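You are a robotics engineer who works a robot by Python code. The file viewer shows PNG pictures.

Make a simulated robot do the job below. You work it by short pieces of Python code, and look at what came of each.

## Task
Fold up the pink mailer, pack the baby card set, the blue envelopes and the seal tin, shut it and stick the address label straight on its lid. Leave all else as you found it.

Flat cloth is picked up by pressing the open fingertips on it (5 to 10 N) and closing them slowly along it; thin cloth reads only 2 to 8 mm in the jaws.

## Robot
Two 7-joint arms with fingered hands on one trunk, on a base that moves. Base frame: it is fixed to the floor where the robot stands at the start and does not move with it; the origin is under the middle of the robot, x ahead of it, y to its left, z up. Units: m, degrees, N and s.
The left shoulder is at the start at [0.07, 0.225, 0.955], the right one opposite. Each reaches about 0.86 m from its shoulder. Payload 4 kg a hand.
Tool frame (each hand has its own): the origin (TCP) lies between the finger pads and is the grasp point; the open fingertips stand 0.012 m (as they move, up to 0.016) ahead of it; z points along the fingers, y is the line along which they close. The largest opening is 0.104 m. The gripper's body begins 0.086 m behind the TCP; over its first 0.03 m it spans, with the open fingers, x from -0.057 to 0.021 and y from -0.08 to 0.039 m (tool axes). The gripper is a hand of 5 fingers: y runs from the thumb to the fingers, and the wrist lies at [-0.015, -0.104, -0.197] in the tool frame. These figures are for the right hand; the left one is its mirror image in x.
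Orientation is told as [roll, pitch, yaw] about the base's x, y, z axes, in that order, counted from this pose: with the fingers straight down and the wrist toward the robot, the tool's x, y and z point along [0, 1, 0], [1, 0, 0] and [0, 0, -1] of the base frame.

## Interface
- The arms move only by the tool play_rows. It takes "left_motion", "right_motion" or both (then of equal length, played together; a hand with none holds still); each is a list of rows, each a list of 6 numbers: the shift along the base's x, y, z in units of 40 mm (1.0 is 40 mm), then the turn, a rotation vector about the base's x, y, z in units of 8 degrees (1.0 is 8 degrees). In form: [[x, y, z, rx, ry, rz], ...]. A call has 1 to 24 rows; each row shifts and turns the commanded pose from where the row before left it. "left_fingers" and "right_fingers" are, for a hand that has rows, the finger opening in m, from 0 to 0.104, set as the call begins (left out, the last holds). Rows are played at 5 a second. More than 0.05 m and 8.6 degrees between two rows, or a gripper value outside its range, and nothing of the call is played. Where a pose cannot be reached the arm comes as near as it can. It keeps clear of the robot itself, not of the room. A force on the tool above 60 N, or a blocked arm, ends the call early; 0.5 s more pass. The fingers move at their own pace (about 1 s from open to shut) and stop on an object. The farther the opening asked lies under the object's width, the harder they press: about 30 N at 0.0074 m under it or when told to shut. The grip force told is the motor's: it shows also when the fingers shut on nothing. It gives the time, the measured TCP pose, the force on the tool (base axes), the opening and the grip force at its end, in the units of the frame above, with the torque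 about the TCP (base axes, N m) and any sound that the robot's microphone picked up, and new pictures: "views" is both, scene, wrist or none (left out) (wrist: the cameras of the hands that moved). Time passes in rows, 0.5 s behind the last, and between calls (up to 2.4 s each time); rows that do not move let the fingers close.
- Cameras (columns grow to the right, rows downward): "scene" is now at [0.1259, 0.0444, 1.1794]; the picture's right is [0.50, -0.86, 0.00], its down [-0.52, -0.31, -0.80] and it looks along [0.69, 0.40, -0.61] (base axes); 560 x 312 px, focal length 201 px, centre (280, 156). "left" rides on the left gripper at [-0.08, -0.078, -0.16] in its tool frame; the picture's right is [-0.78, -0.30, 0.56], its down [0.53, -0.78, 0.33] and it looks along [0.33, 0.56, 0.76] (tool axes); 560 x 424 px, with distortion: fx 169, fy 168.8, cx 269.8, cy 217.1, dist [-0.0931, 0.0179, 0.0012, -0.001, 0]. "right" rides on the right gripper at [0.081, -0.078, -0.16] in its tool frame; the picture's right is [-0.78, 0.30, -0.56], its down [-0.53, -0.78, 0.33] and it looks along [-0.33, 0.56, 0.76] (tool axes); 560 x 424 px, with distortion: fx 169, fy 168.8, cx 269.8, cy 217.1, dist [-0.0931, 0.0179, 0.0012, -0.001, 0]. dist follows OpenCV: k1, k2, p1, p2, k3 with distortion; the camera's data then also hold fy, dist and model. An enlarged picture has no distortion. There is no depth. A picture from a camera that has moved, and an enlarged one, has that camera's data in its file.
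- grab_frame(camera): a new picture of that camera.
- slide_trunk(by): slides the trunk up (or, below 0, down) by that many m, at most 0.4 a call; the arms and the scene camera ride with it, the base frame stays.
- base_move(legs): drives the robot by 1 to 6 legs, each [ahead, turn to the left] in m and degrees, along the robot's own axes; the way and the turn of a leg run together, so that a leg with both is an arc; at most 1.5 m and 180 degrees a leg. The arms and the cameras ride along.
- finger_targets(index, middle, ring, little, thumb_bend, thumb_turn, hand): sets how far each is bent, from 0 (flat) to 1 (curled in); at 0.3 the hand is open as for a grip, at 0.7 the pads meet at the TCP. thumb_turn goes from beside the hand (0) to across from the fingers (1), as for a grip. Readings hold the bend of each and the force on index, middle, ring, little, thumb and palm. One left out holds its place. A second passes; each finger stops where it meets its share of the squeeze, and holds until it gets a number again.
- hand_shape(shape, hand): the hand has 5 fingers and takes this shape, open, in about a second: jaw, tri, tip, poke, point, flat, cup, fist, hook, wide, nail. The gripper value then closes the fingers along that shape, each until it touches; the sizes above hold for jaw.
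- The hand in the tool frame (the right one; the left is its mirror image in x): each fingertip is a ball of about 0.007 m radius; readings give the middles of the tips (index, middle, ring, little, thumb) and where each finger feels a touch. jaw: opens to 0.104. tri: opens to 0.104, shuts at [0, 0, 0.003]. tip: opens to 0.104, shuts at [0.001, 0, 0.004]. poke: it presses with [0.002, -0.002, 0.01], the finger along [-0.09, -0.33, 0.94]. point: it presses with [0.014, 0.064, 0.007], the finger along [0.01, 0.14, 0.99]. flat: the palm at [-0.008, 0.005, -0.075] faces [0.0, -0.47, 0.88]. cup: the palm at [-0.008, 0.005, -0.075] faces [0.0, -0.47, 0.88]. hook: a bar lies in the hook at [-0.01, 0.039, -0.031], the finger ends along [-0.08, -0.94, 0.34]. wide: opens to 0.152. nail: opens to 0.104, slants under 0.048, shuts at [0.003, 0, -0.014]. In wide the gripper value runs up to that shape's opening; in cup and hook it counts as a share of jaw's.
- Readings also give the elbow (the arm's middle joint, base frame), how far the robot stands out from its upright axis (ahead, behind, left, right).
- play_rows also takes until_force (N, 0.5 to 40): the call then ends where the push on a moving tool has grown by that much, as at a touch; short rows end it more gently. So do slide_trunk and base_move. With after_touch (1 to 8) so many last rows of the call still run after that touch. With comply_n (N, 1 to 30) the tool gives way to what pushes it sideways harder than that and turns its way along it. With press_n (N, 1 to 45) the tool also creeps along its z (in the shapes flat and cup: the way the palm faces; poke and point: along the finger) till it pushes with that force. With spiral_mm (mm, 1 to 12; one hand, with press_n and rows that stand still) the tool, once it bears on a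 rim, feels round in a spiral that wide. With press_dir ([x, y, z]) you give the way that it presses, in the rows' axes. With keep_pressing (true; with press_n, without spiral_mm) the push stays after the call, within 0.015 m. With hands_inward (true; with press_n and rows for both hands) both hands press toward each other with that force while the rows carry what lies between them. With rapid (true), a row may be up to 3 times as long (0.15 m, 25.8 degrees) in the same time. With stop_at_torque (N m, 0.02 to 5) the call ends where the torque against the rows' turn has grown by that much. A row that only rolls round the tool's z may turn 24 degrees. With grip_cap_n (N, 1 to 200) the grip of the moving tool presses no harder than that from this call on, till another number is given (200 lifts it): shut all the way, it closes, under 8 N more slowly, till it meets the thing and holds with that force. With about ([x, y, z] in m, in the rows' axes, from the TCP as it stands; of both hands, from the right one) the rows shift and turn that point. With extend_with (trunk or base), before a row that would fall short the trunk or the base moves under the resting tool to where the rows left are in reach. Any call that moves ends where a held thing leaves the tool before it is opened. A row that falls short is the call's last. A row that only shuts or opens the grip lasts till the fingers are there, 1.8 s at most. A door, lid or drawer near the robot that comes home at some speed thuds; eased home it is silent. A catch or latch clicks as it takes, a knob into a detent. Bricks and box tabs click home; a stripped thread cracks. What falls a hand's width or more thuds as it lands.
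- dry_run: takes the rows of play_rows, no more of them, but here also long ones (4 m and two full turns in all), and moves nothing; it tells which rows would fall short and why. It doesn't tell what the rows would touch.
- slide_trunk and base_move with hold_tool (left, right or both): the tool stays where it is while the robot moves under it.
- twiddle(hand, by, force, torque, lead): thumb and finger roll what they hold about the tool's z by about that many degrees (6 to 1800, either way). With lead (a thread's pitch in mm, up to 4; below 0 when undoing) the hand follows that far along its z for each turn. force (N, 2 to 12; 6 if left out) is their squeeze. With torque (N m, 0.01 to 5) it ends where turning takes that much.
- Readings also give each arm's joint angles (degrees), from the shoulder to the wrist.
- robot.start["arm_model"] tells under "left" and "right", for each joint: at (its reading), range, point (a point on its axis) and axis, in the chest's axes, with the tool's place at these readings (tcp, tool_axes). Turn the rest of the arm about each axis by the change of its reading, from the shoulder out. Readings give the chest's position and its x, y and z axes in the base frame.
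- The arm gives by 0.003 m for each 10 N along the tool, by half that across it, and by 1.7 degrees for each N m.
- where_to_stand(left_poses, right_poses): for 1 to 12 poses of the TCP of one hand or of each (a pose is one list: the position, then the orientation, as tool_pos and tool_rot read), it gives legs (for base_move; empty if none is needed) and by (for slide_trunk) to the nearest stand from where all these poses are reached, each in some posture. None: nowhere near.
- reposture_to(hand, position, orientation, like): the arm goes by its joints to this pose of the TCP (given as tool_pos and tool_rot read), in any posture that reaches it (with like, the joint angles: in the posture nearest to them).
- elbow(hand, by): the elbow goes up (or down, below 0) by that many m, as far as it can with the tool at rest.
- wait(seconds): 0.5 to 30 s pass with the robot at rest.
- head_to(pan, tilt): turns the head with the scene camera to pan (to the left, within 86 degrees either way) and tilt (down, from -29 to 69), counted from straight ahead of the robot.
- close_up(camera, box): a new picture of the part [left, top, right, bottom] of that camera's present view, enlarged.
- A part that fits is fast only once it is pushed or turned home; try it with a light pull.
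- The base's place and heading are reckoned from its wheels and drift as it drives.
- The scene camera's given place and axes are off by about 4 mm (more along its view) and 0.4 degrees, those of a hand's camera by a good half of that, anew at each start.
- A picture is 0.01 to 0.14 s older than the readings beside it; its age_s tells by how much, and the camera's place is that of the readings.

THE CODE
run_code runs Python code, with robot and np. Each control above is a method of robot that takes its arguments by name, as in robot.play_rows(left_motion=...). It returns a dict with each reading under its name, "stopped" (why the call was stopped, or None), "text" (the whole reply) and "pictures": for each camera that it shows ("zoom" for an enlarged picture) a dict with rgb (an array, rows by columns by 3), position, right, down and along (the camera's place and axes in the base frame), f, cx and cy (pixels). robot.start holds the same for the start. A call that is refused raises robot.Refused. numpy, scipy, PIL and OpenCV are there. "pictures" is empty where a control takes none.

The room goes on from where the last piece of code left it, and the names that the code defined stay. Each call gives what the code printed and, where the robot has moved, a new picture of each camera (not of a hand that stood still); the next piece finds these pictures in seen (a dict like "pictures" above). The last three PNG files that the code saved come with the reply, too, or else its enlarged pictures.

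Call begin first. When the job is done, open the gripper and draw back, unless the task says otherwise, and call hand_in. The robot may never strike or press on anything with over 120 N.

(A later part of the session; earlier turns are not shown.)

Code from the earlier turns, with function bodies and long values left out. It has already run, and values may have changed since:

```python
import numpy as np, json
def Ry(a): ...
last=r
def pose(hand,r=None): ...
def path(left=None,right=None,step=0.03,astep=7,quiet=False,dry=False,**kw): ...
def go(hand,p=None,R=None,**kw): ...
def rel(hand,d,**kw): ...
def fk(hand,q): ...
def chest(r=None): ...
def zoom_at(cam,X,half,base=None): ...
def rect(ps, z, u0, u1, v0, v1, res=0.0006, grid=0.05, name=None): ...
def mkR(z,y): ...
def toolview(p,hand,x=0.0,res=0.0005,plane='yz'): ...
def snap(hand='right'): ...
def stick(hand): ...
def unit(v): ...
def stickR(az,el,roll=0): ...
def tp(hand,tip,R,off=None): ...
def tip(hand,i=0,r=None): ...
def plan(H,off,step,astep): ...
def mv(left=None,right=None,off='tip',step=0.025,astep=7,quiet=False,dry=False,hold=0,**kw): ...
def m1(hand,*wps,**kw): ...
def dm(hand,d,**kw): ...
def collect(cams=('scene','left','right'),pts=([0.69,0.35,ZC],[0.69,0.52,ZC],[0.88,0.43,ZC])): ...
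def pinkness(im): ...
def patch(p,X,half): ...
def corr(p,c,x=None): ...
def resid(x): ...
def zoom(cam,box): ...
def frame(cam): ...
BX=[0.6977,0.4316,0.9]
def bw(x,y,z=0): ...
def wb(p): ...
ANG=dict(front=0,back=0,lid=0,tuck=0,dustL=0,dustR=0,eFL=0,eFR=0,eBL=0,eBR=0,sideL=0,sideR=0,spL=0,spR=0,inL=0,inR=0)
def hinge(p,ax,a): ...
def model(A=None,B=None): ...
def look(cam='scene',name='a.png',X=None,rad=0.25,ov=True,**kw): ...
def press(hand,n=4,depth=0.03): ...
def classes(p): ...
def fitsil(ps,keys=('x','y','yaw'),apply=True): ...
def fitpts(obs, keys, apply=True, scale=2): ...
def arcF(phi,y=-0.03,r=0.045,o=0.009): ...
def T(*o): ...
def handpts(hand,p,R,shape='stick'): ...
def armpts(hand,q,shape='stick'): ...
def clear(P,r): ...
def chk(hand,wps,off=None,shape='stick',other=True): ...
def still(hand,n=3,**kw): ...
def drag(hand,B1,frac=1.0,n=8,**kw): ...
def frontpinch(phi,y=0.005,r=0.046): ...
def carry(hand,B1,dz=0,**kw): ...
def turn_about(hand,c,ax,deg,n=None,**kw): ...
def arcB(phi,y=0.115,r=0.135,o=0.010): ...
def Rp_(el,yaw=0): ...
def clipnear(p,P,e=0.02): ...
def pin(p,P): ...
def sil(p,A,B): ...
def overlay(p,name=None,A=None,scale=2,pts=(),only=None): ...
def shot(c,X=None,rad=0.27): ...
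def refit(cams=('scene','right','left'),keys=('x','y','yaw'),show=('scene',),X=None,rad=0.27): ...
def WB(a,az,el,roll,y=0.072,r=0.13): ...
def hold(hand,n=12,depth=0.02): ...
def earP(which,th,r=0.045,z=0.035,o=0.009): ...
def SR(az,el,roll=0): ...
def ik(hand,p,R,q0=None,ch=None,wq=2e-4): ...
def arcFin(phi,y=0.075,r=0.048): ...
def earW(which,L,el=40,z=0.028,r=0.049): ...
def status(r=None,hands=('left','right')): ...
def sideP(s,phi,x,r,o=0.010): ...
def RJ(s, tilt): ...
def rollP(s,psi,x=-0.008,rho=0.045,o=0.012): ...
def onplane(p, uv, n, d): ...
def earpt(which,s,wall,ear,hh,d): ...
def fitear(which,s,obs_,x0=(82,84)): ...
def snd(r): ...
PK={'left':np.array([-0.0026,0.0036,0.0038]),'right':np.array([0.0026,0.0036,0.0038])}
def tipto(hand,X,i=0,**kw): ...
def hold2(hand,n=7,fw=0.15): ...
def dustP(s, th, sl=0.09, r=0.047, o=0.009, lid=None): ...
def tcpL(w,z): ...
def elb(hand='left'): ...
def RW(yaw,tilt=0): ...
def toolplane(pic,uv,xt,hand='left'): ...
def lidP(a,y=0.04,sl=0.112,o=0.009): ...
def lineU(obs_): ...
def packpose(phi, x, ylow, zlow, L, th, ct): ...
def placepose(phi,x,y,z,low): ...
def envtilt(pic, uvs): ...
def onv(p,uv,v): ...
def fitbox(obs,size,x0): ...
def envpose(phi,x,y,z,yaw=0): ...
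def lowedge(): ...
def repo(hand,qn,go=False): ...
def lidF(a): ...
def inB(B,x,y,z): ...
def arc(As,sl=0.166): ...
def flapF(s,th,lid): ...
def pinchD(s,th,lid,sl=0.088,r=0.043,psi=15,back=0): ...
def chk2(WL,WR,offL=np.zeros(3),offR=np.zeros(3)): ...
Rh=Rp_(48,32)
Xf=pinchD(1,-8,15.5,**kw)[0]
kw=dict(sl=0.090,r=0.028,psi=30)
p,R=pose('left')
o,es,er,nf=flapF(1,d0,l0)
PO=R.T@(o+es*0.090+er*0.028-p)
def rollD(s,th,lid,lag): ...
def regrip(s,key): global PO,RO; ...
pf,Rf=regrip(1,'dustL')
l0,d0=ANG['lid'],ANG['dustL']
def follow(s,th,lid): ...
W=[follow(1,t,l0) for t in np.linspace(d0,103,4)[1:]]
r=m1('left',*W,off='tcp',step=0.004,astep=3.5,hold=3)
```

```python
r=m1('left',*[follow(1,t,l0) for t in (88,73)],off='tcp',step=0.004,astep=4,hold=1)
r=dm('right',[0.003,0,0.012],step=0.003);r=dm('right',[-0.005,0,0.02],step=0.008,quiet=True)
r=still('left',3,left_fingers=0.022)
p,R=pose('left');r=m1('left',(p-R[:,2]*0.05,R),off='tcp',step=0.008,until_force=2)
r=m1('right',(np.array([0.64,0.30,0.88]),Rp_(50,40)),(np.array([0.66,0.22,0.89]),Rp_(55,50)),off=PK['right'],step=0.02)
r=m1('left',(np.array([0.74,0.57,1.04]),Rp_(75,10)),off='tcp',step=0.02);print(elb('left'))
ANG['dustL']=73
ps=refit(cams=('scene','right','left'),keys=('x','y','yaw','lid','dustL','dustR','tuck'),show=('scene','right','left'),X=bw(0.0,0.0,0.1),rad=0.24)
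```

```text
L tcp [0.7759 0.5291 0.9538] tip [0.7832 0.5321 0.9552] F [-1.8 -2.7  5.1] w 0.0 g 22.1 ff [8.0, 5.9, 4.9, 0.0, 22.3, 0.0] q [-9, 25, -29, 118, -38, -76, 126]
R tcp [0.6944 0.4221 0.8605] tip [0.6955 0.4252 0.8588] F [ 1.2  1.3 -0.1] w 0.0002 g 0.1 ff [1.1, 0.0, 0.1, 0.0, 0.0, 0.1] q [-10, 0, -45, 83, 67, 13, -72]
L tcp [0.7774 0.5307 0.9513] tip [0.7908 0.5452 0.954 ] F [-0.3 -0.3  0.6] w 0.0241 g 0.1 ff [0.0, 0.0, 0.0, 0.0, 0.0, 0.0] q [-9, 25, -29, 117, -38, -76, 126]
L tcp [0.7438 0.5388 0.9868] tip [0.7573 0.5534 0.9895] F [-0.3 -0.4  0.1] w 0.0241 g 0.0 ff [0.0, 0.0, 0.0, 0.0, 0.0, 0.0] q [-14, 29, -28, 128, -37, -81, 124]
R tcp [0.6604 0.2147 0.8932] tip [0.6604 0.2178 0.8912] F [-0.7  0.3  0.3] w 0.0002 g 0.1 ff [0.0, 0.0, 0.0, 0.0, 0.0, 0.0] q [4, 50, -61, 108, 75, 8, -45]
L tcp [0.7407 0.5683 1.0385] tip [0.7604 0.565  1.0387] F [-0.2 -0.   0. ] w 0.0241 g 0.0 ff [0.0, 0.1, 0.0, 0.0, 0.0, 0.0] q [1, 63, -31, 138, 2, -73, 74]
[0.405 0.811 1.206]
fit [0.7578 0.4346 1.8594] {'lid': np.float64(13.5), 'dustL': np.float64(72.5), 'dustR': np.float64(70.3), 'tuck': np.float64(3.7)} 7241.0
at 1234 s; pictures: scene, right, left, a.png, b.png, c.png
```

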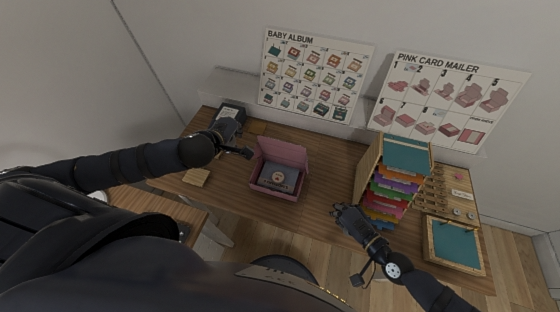

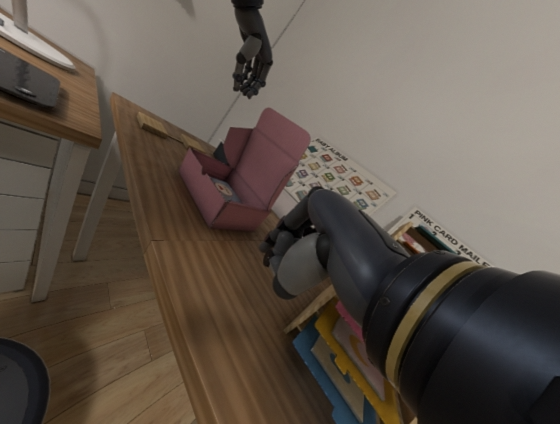

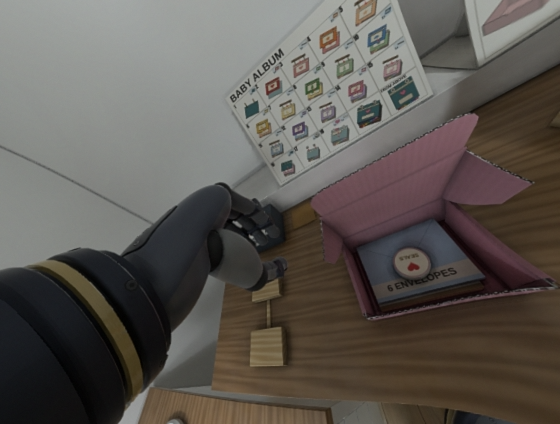

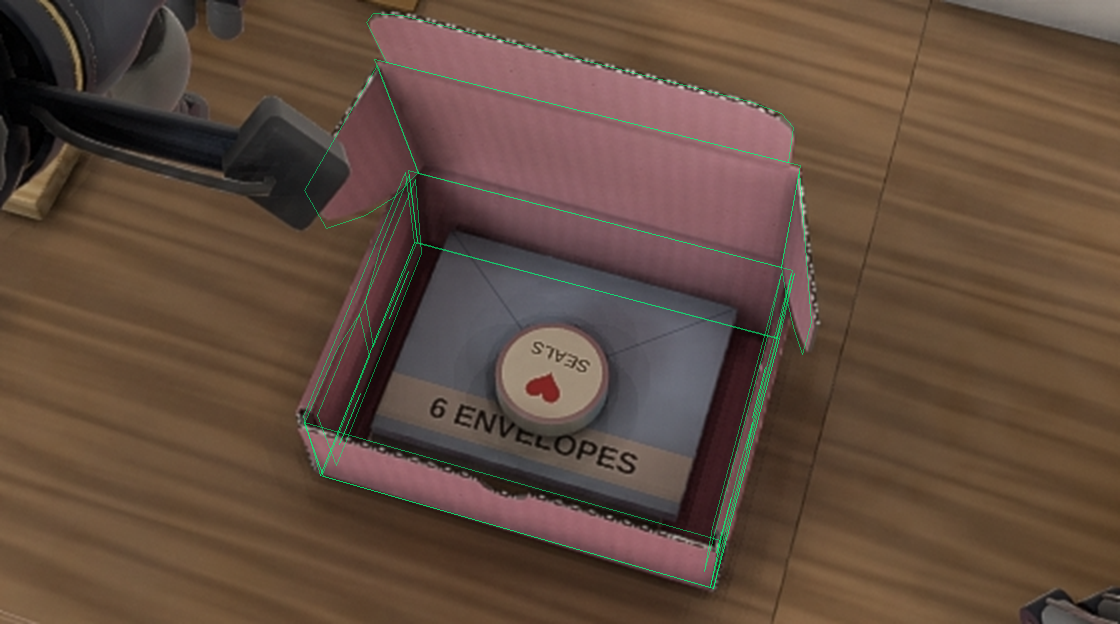

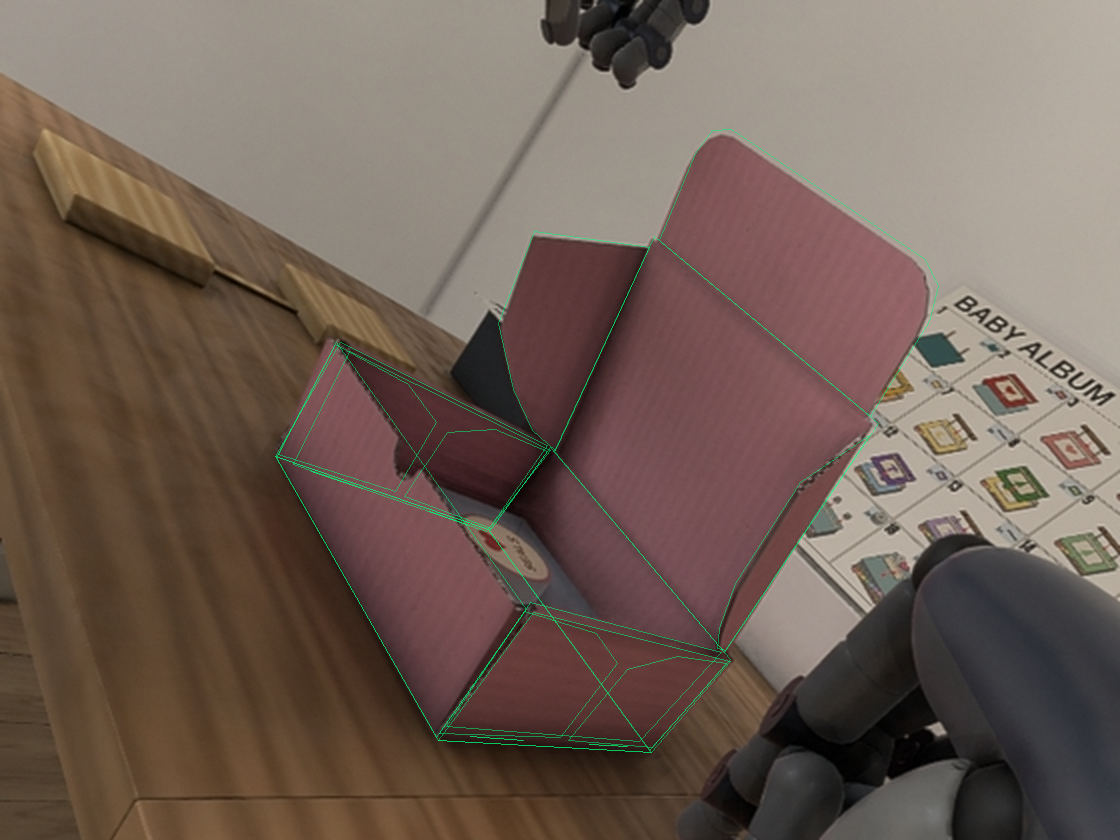

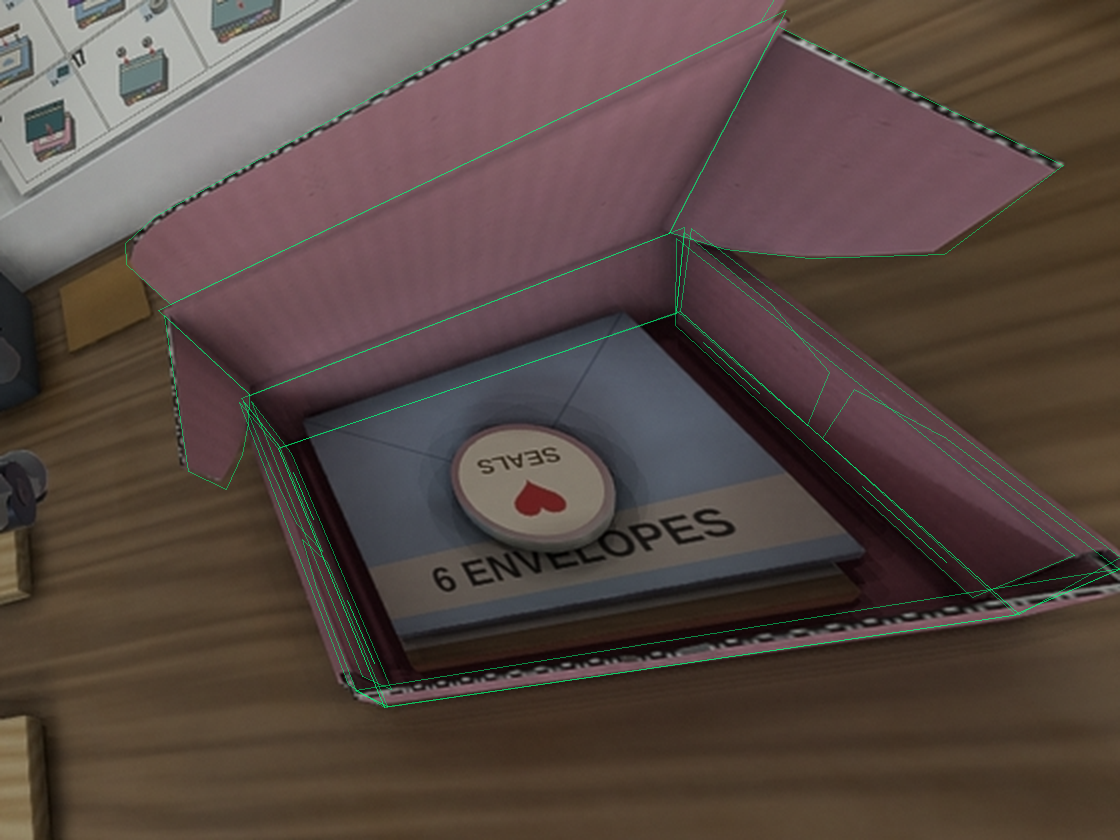

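```python
def tuckF(th,lid):
    o,Rl=lidF(lid);es,y,nl=Rl[:,0],Rl[:,1],Rl[:,2];c,s_=np.cos(np.radians(th)),np.sin(np.radians(th))
    return o+0.129*es,y,es*c+nl*s_,-es*s_+nl*c   # hinge, y, outward, inner normal
def pinchT(th,lid,y0=0.0,r=0.038,lag=0,back=0):
    o,y,er,nf=tuckF(th,lid);_,_,e2,n2=tuckF(th+lag,lid);return o+y*y0+er*r+e2*(0.003+back),mkR(-e2,-n2)
l0,t0_=ANG['lid'],ANG['tuck']
path=[(t0_,l0,0),(20,2,3),(40,-10,6),(60,-18,7),(80,-25,7),(95,-28,7),(105,-29,7)]
W=[pinchT(t0_,l0,-0.005,back=0.05)]+[pinchT(t,l,-0.005,lag=g) for t,l,g in path]
chk2(W,[pose('right')])
for p_,R_ in W[-2:]:
    P,rr=handpts('left',p_,R_,'x');print([(wb(q).round(3).tolist(),float(x)) for q,x in zip(P[:4],rr[:4])])
m1('left',*W,off='tcp',dry=True,step=0.06,astep=12)
```

```text
[25, 38, -49, 136, -1, -92, 61] [4, 50, -61, 108, 75, 8, -45] 0.000 0.000 gap 0.249 (np.int64(13), np.int64(18)) {} {}
[22, 38, -51, 128, -5, -83, 63] [4, 50, -61, 108, 75, 8, -45] 0.000 0.000 gap 0.209 (np.int64(13), np.int64(18)) {} {}
[21, 39, -52, 126, -15, -77, 66] [4, 50, -61, 108, 75, 8, -45] 0.000 0.000 gap 0.195 (np.int64(13), np.int64(18)) {} {}
[18, 38, -54, 121, -31, -68, 74] [4, 50, -61, 108, 75, 8, -45] 0.000 0.000 gap 0.168 (np.int64(13), np.int64(18)) {} {}
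[15, 37, -58, 113, -53, -62, 89] [4, 50, -61, 108, 75, 8, -45] 0.000 0.000 gap 0.134 (np.int64(13), np.int64(18)) {} {}
[15, 35, -63, 101, -75, -64, 108] [4, 50, -61, 108, 75, 8, -45] 0.000 0.000 gap 0.110 (np.int64(13), np.int64(18)) {} {}
[17, 32, -68, 88, -91, -72, 122] [4, 50, -61, 108, 75, 8, -45] 0.000 0.000 gap 0.105 (np.int64(13), np.int64(18)) {} {}
[19, 28, -71, 77, -100, -80, 131] [4, 50, -61, 108, 75, 8, -45] 0.000 0.000 gap 0.113 (np.int64(13), np.int64(18)) {} {}
[([-0.102, -0.086, 0.159], 0.028), ([-0.119, -0.035, 0.154], 0.015), ([-0.127, 0.01, 0.152], 0.04), ([-0.061, 0.01, 0.173], 0.04)]
[([-0.094, -0.086, 0.122], 0.028), ([-0.11, -0.035, 0.114], 0.015), ([-0.118, 0.01, 0.111], 0.04), ([-0.056, 0.01, 0.142], 0.04)]
12 every row is in reach
left fingertips at the last pose, as now bent (base frame): [[0.942, -0.17, 1.007], [0.951, -0.155, 1.007], [0.959, -0.139, 1.008], [0.957, -0.121, 1.012], [0.941, -0.161, 0.97]]
at 1234 s; pictures: scene
```

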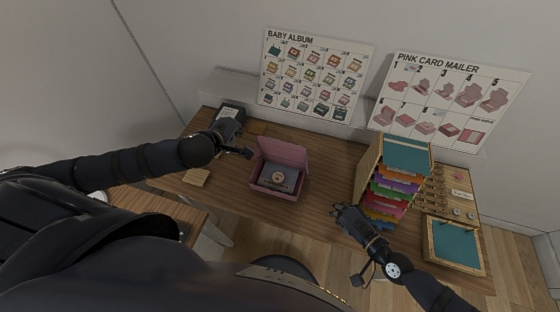

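```python
r=m1('left',(np.array([0.765,0.50,1.08]),Rp_(74,5)),W[0],off='tcp',step=0.02,left_fingers=0.03)
r=m1('left',W[1],off='tcp',step=0.008,until_force=1.5,hold=1)
f1=look('left','a.png',X=W[1][0],rad=0.1,ov=True)
r=still('left',5,left_fingers=0.0,grip_cap_n=28)
r=m1('left',*W[2:5],off='tcp',step=0.006,astep=4,hold=2);print(snd(r),last['left_moment'],elb('left'))
ANG.update(lid=-18,tuck=60)
ps=refit(cams=('scene','right','left'),keys=('x','y','yaw','lid','tuck'),show=(),X=bw(0.03,0.0,0.11),rad=0.24)
overlay(ps['right'],'b.png');overlay(ps['left'],'c.png')
```

```text
L tcp [0.7722 0.4298 1.0808] tip [0.795  0.4252 1.082 ] F [-0.1  0.7  0.4] w 0.0315 g 0.0 ff [0.0, 0.1, 0.0, 0.0, 0.0, 0.0] q [24, 36, -46, 135, -1, -93, 58]
L tcp [0.7859 0.4304 1.0322] tip [0.8087 0.4258 1.0336] F [-0.5 -1.   0. ] w 0.0315 g 0.0 ff [0.0, 0.0, 0.0, 0.1, 0.0, 0.0] q [20, 37, -48, 129, -6, -83, 61]
L tcp [0.7861 0.4306 1.0321] tip [0.7923 0.4235 1.0293] F [0.  0.  0.3] w 0.0 g 27.9 ff [15.4, 5.5, 2.3, 0.1, 23.3, 0.0] q [20, 37, -48, 129, -6, -83, 61]
L tcp [0.8373 0.4324 1.0211] tip [0.8442 0.4254 1.0218] F [-0.5  2.5  4.5] w 0.0 g 28.5 ff [15.8, 7.1, 3.4, 1.8, 25.9, 0.0] q [11, 35, -52, 113, -55, -60, 86]
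[] [0.16, -0.11, -0.03] [0.447 0.691 1.09 ]
fit [ 0.7897  0.425  12.6264] {'lid': np.float64(2.0), 'tuck': np.float64(34.6)} 18827.0
at 1244 s; pictures: scene, left, a.png, b.png, c.png
```

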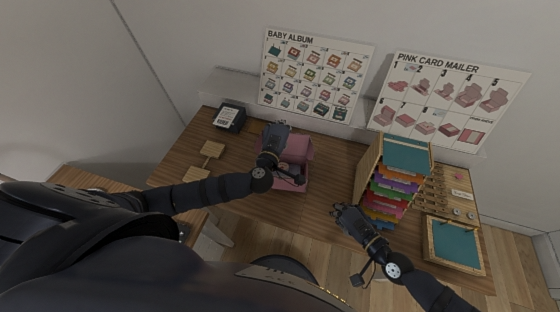

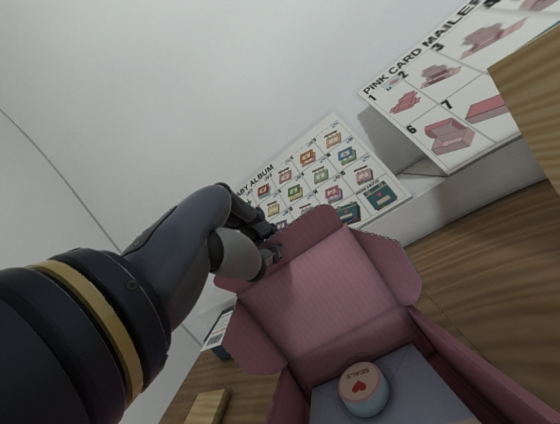

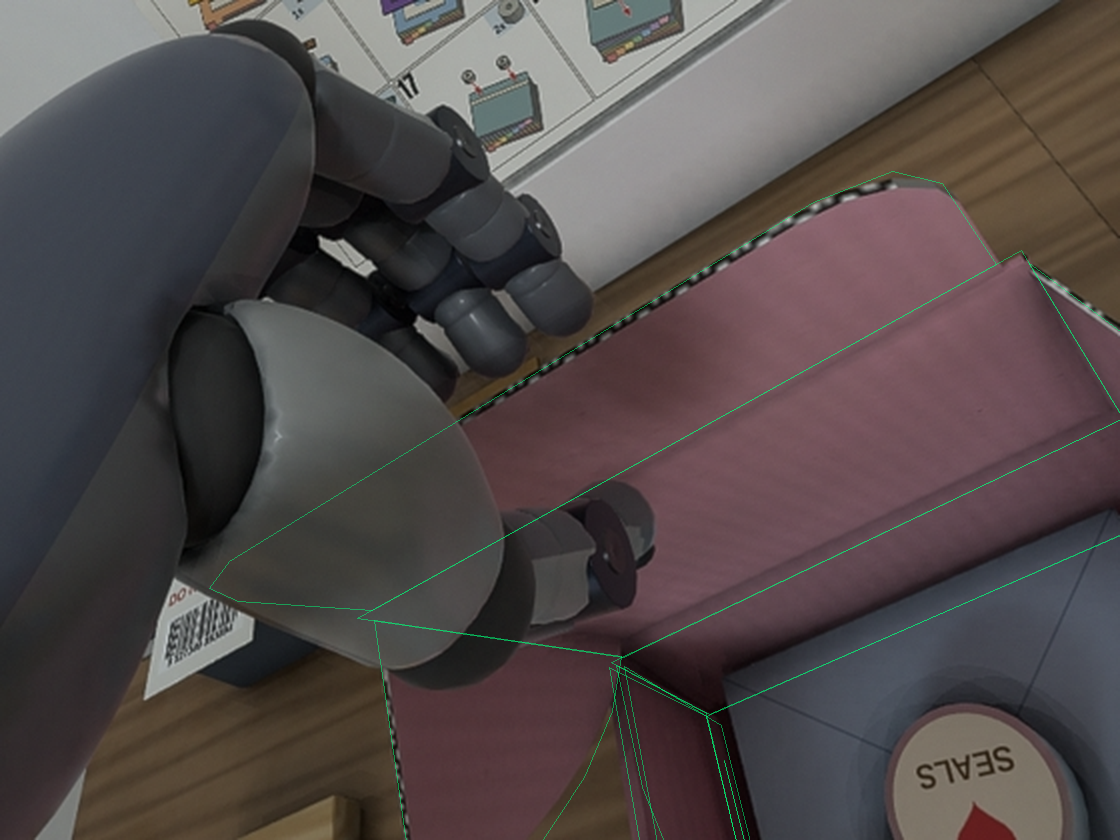

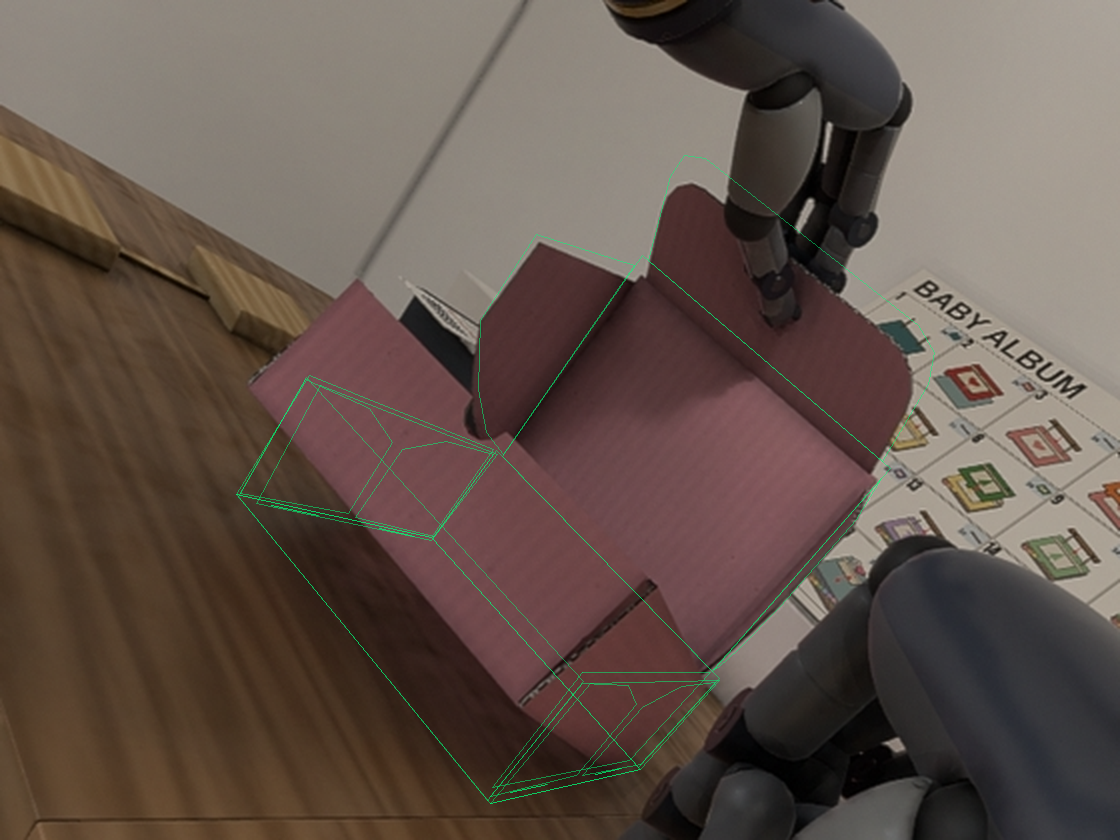

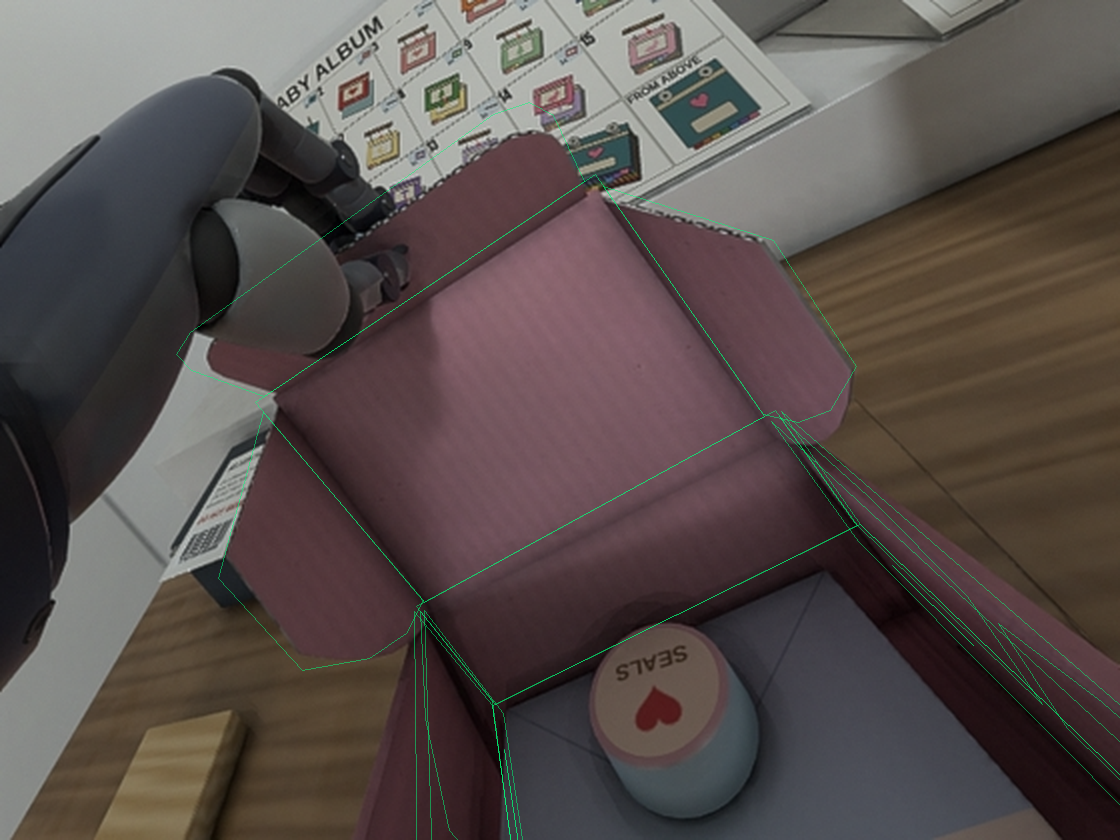

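```python
r=m1('left',(W[4][0]+[-0.004,0,0.006],W[4][1]),(W[3][0]+[0,0,0.003],W[3][1]),off='tcp',step=0.002,astep=2,hold=2);print(snd(r))
look('right','a.png',X=bw(0,0,0.1),rad=0.2,ov=False)
r=m1('left',(W[2][0]+[0,0,0.001],W[2][1]),off='tcp',step=0.002,astep=2,hold=2);print(snd(r))
BX[:]=[0.76,0.43,4.0];ANG.update(lid=4,tuck=20)
ps=refit(cams=('scene','right','left'),keys=('x','y','yaw','lid','tuck'),show=(),X=bw(0.03,0.0,0.11),rad=0.24)
overlay(ps['right'],'b.png');overlay(ps['left'],'c.png')
```

```text
L tcp [0.8298 0.4305 1.03  ] tip [0.8368 0.424  1.0302] F [ 0.1 -0.   1.1] w 0.0 g 28.1 ff [16.9, 6.2, 2.6, 0.7, 26.1, 0.1] q [15, 37, -50, 121, -30, -66, 71]
[]
L tcp [0.8096 0.4321 1.0354] tip [0.816  0.4274 1.0341] F [ 0.2 -0.7  0.2] w 0.0 g 28.3 ff [16.2, 5.6, 1.5, 0.0, 23.4, 0.0] q [18, 37, -49, 126, -15, -76, 64]
[]
fit [ 0.7647  0.4271 12.9177] {'lid': np.float64(7.0), 'tuck': np.float64(8.3)} 8199.0
at 1251 s; pictures: scene, left, a.png, b.png, c.png
```

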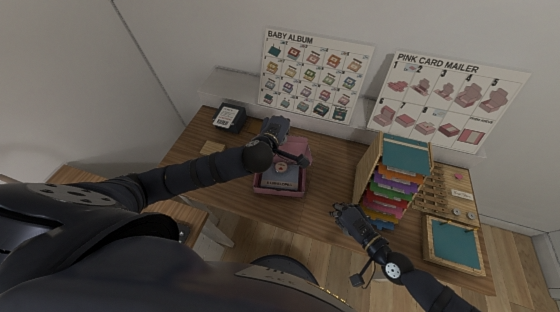

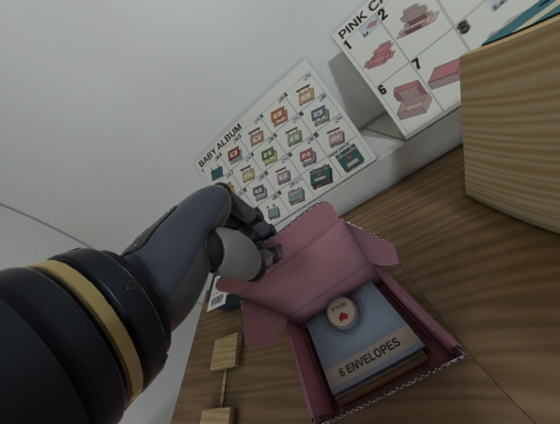

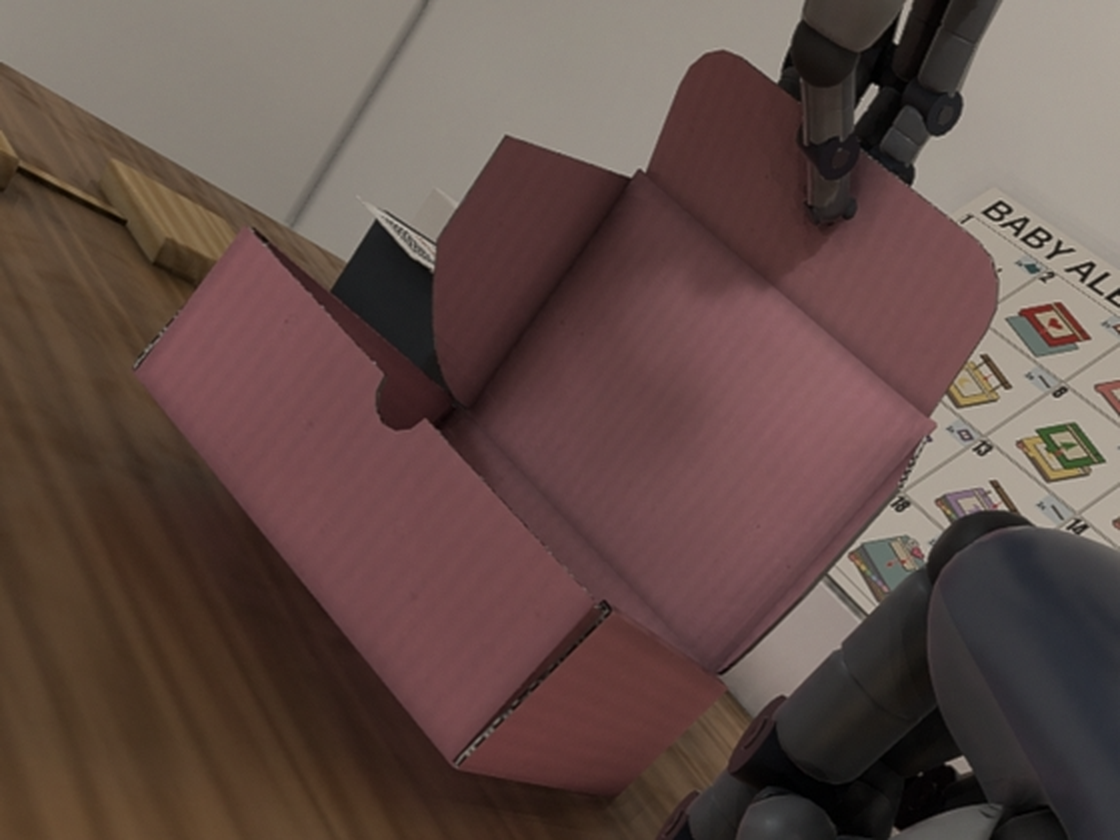

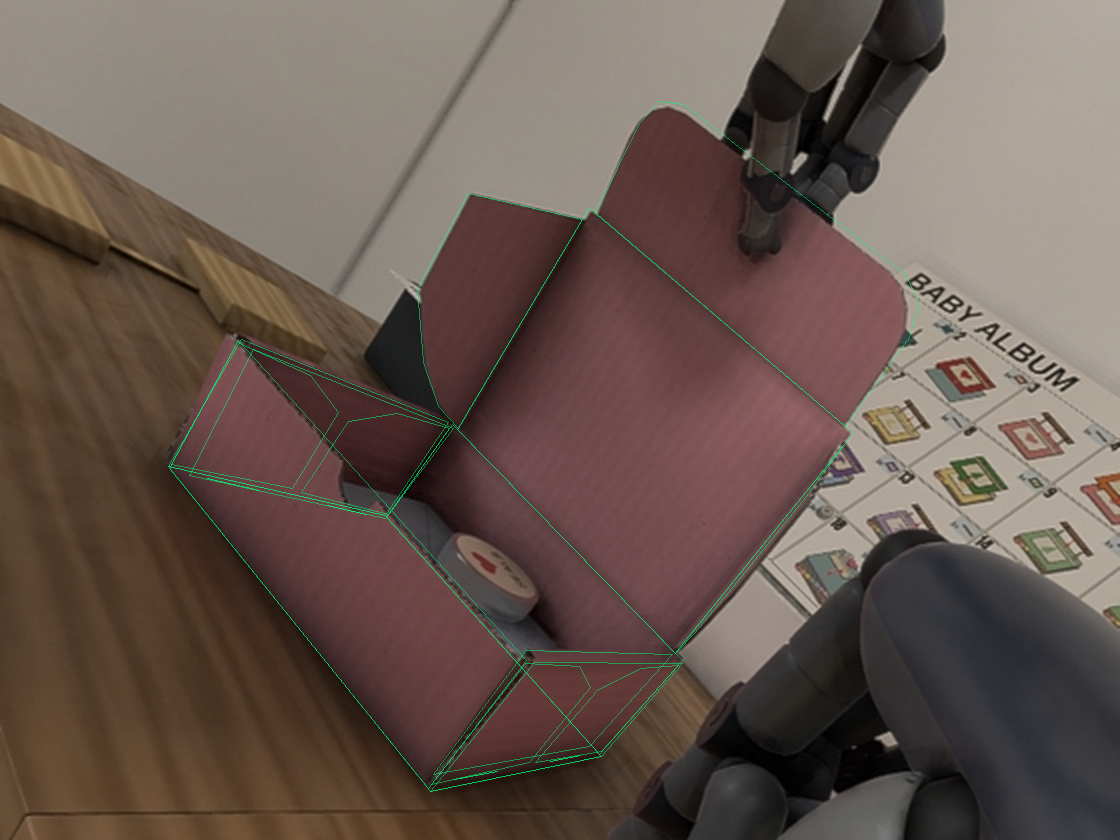

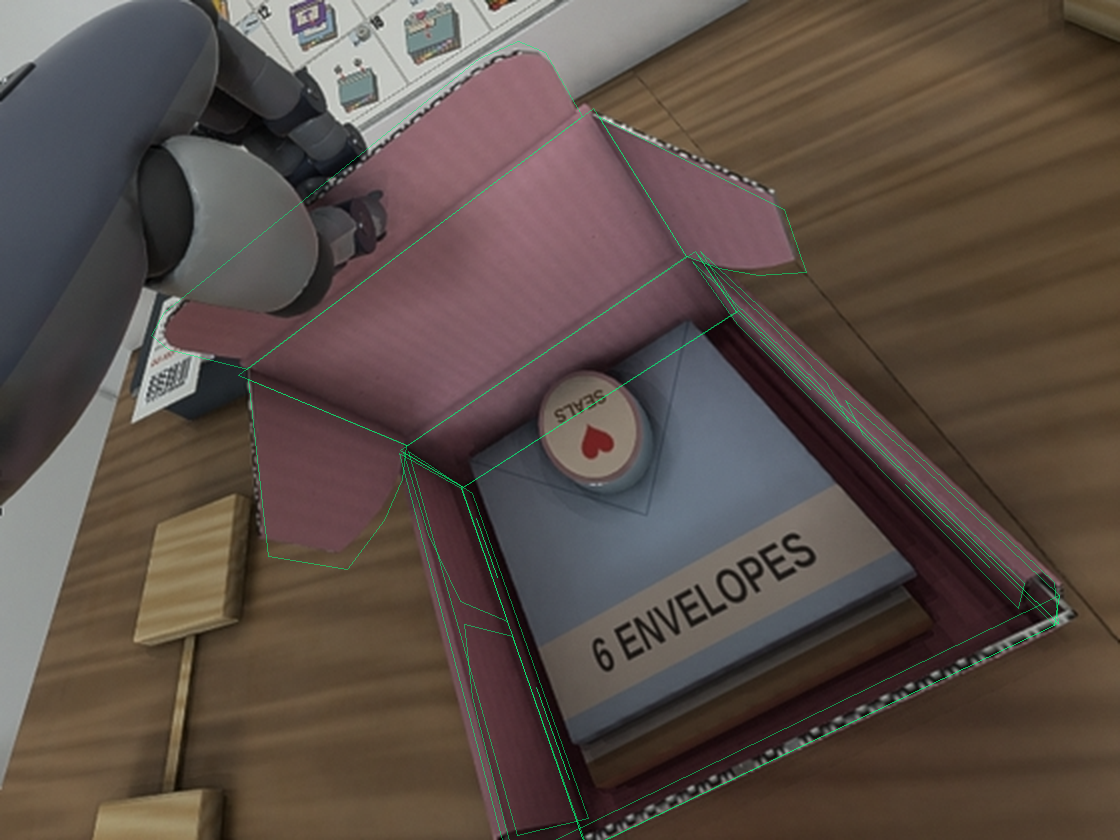

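```python
r=m1('left',pinchT(8,11,0.0),off='tcp',step=0.003,astep=2,hold=1) if False else None
p,R=pose('left');r=m1('left',(p+[-0.012,0,0],Ry(6)@R),off='tcp',step=0.003,astep=2,hold=1)
r=still('left',3,left_fingers=0.03)
p,R=pose('left');r=m1('left',(p-R[:,2]*0.04,R),off='tcp',step=0.01);print(snd(r))
ANG.update(lid=10,tuck=10)
ps=refit(cams=('scene','right','left'),keys=('x','y','yaw','lid','tuck','dustL','dustR'),show=('scene','right','left'),X=bw(0.02,0.0,0.11),rad=0.24)
l0,t0_=ANG['lid'],ANG['tuck']
path=[(t0_,l0,0),(40,-8,6),(60,-17,7),(80,-24,7),(95,-27,7),(105,-28,7)]
Rh=Rp_(58,BX[2]+38)
chk2([pinchT(t,l,0.042,lag=g) for t,l,g in path],[(bw(-0.04,-0.0935,0.072),Rh)],offR=PK['right'])
```

```text
L tcp [0.7974 0.4337 1.0344] tip [0.8036 0.4289 1.0324] F [ 0.5 -0.5 -1.3] w 0.0 g 28.3 ff [16.5, 5.4, 1.4, 0.1, 23.2, 0.1] q [20, 37, -48, 127, -7, -81, 61]
L tcp [0.7971 0.4335 1.0349] tip [0.8195 0.4286 1.0378] F [ 0.1 -0.1 -0.4] w 0.0297 g 0.0 ff [0.0, 0.0, 0.0, 0.0, 0.2, 0.1] q [20, 37, -48, 127, -7, -81, 61]
L tcp [0.7847 0.4316 1.0744] tip [0.8071 0.4267 1.0773] F [0.3 0.2 0.8] w 0.0297 g 0.1 ff [0.1, 0.0, 0.0, 0.0, 0.0, 0.1] q [23, 37, -47, 133, -4, -89, 59]
[]
fit [ 0.7545  0.432  10.3469] {'lid': np.float64(10.8), 'tuck': np.float64(24.8), 'dustL': np.float64(72.0), 'dustR': np.float64(68.6)} 6251.0
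[10, 44, -55, 130, -38, -79, 81] [34, 32, -91, 95, 128, 23, -82] 0.000 0.000 gap 0.135 (np.int64(13), np.int64(13)) {} {}
[14, 43, -54, 124, -36, -74, 82] [34, 32, -91, 95, 128, 23, -82] 0.000 0.000 gap 0.139 (np.int64(13), np.int64(18)) {} {}
[12, 42, -57, 115, -56, -71, 94] [34, 32, -91, 95, 128, 23, -82] 0.000 0.000 gap 0.098 (np.int64(13), np.int64(18)) {} {}
[13, 39, -62, 103, -75, -73, 109] [34, 32, -91, 95, 128, 23, -82] 0.000 0.000 gap 0.058 (np.int64(13), np.int64(18)) {} {}
[14, 35, -66, 90, -89, -80, 121] [34, 32, -91, 95, 128, 23, -82] 0.000 0.000 gap 0.038 (np.int64(13), np.int64(18)) {} {}
[16, 31, -68, 79, -98, -86, 129] [34, 32, -91, 95, 128, 23, -82] 0.000 0.000 gap 0.041 (np.int64(13), np.int64(18)) {} {}
at 1255 s; pictures: scene, left, a.png, b.png, c.png
```

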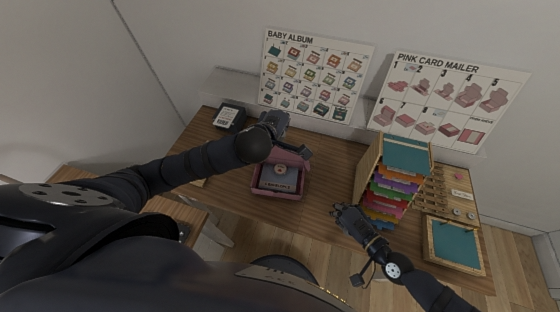

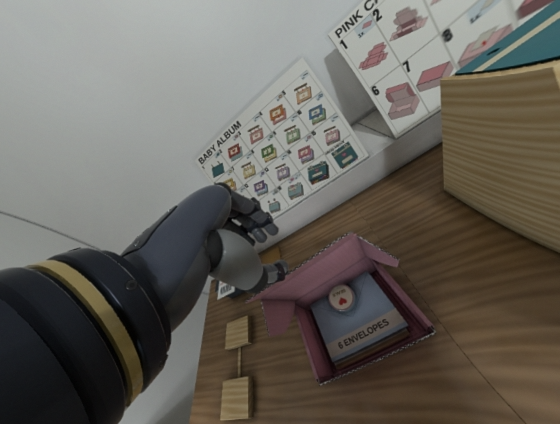

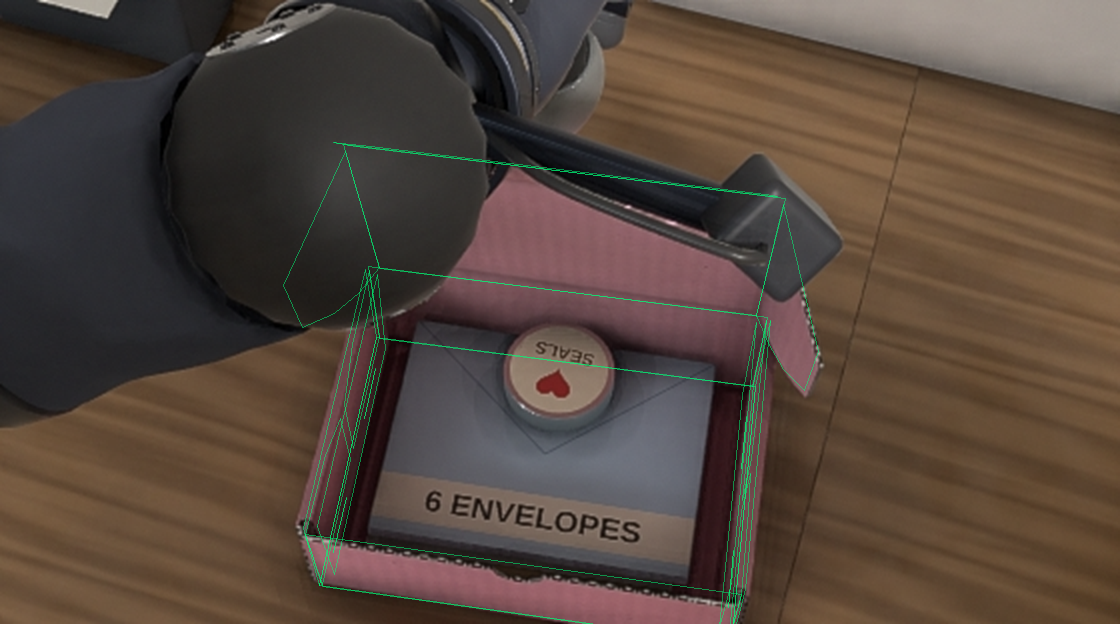

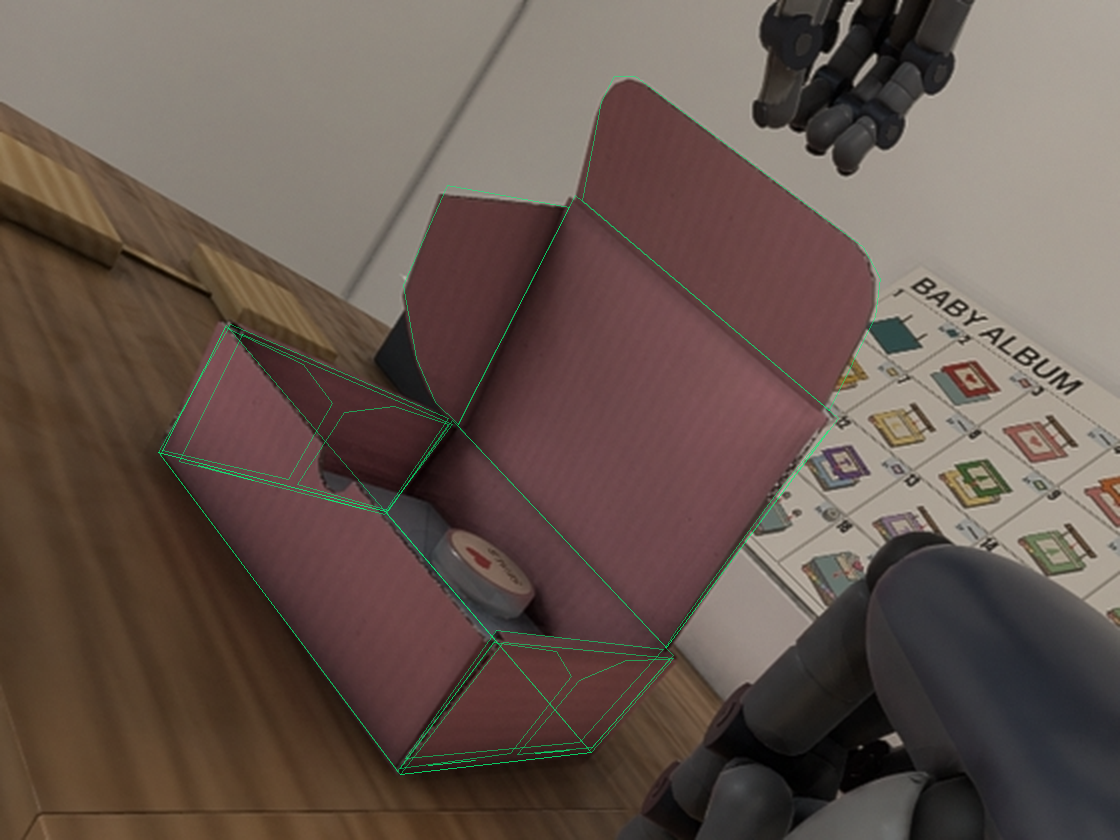

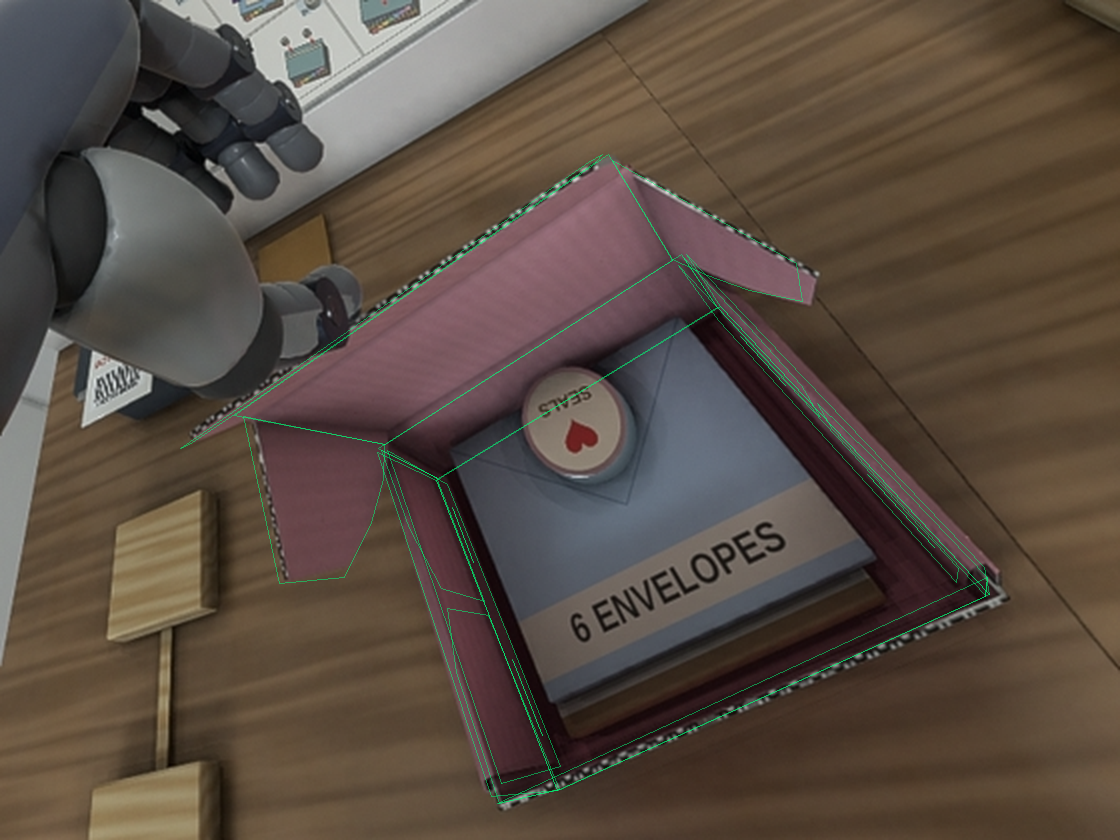

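```python
r=m1('right',(np.array([0.675,0.29,0.90]),Rh),(bw(-0.05,-0.0935,0.082),Rh),off=PK['right'],step=0.015,hold=2)
r=tipto('right',bw(-0.05,-0.0935,0.078),step=0.003,hold=2);print(wb(tip('right',0)).round(4))
Xs=bw(-0.05,-0.0935,0.066)
f1=look('left','a.png',X=Xs,rad=0.06,ov=False);f2=look('right','b.png',X=Xs,rad=0.05,ov=False);f3=look('scene','c.png',X=Xs,rad=0.06,ov=False)
```

```text
R tcp [0.7225 0.3243 0.8845] tip [0.7225 0.3273 0.8824] F [0.6 0.4 0.1] w 0.0002 g 0.1 ff [0.0, 0.0, 0.0, 0.1, 0.1, 0.0] q [-6, 13, -33, 99, 48, -23, -44]
R tcp [0.7195 0.3292 0.8815] tip [0.7195 0.3323 0.8794] F [-0.2  0.  -0.2] w 0.0002 g 0.1 ff [0.1, 0.1, 0.1, 0.1, 0.0, 0.0] q [-6, 12, -33, 98, 48, -23, -44]
[-0.0524 -0.0918  0.0779]
at 1258 s; pictures: scene, right, a.png, b.png, c.png
```

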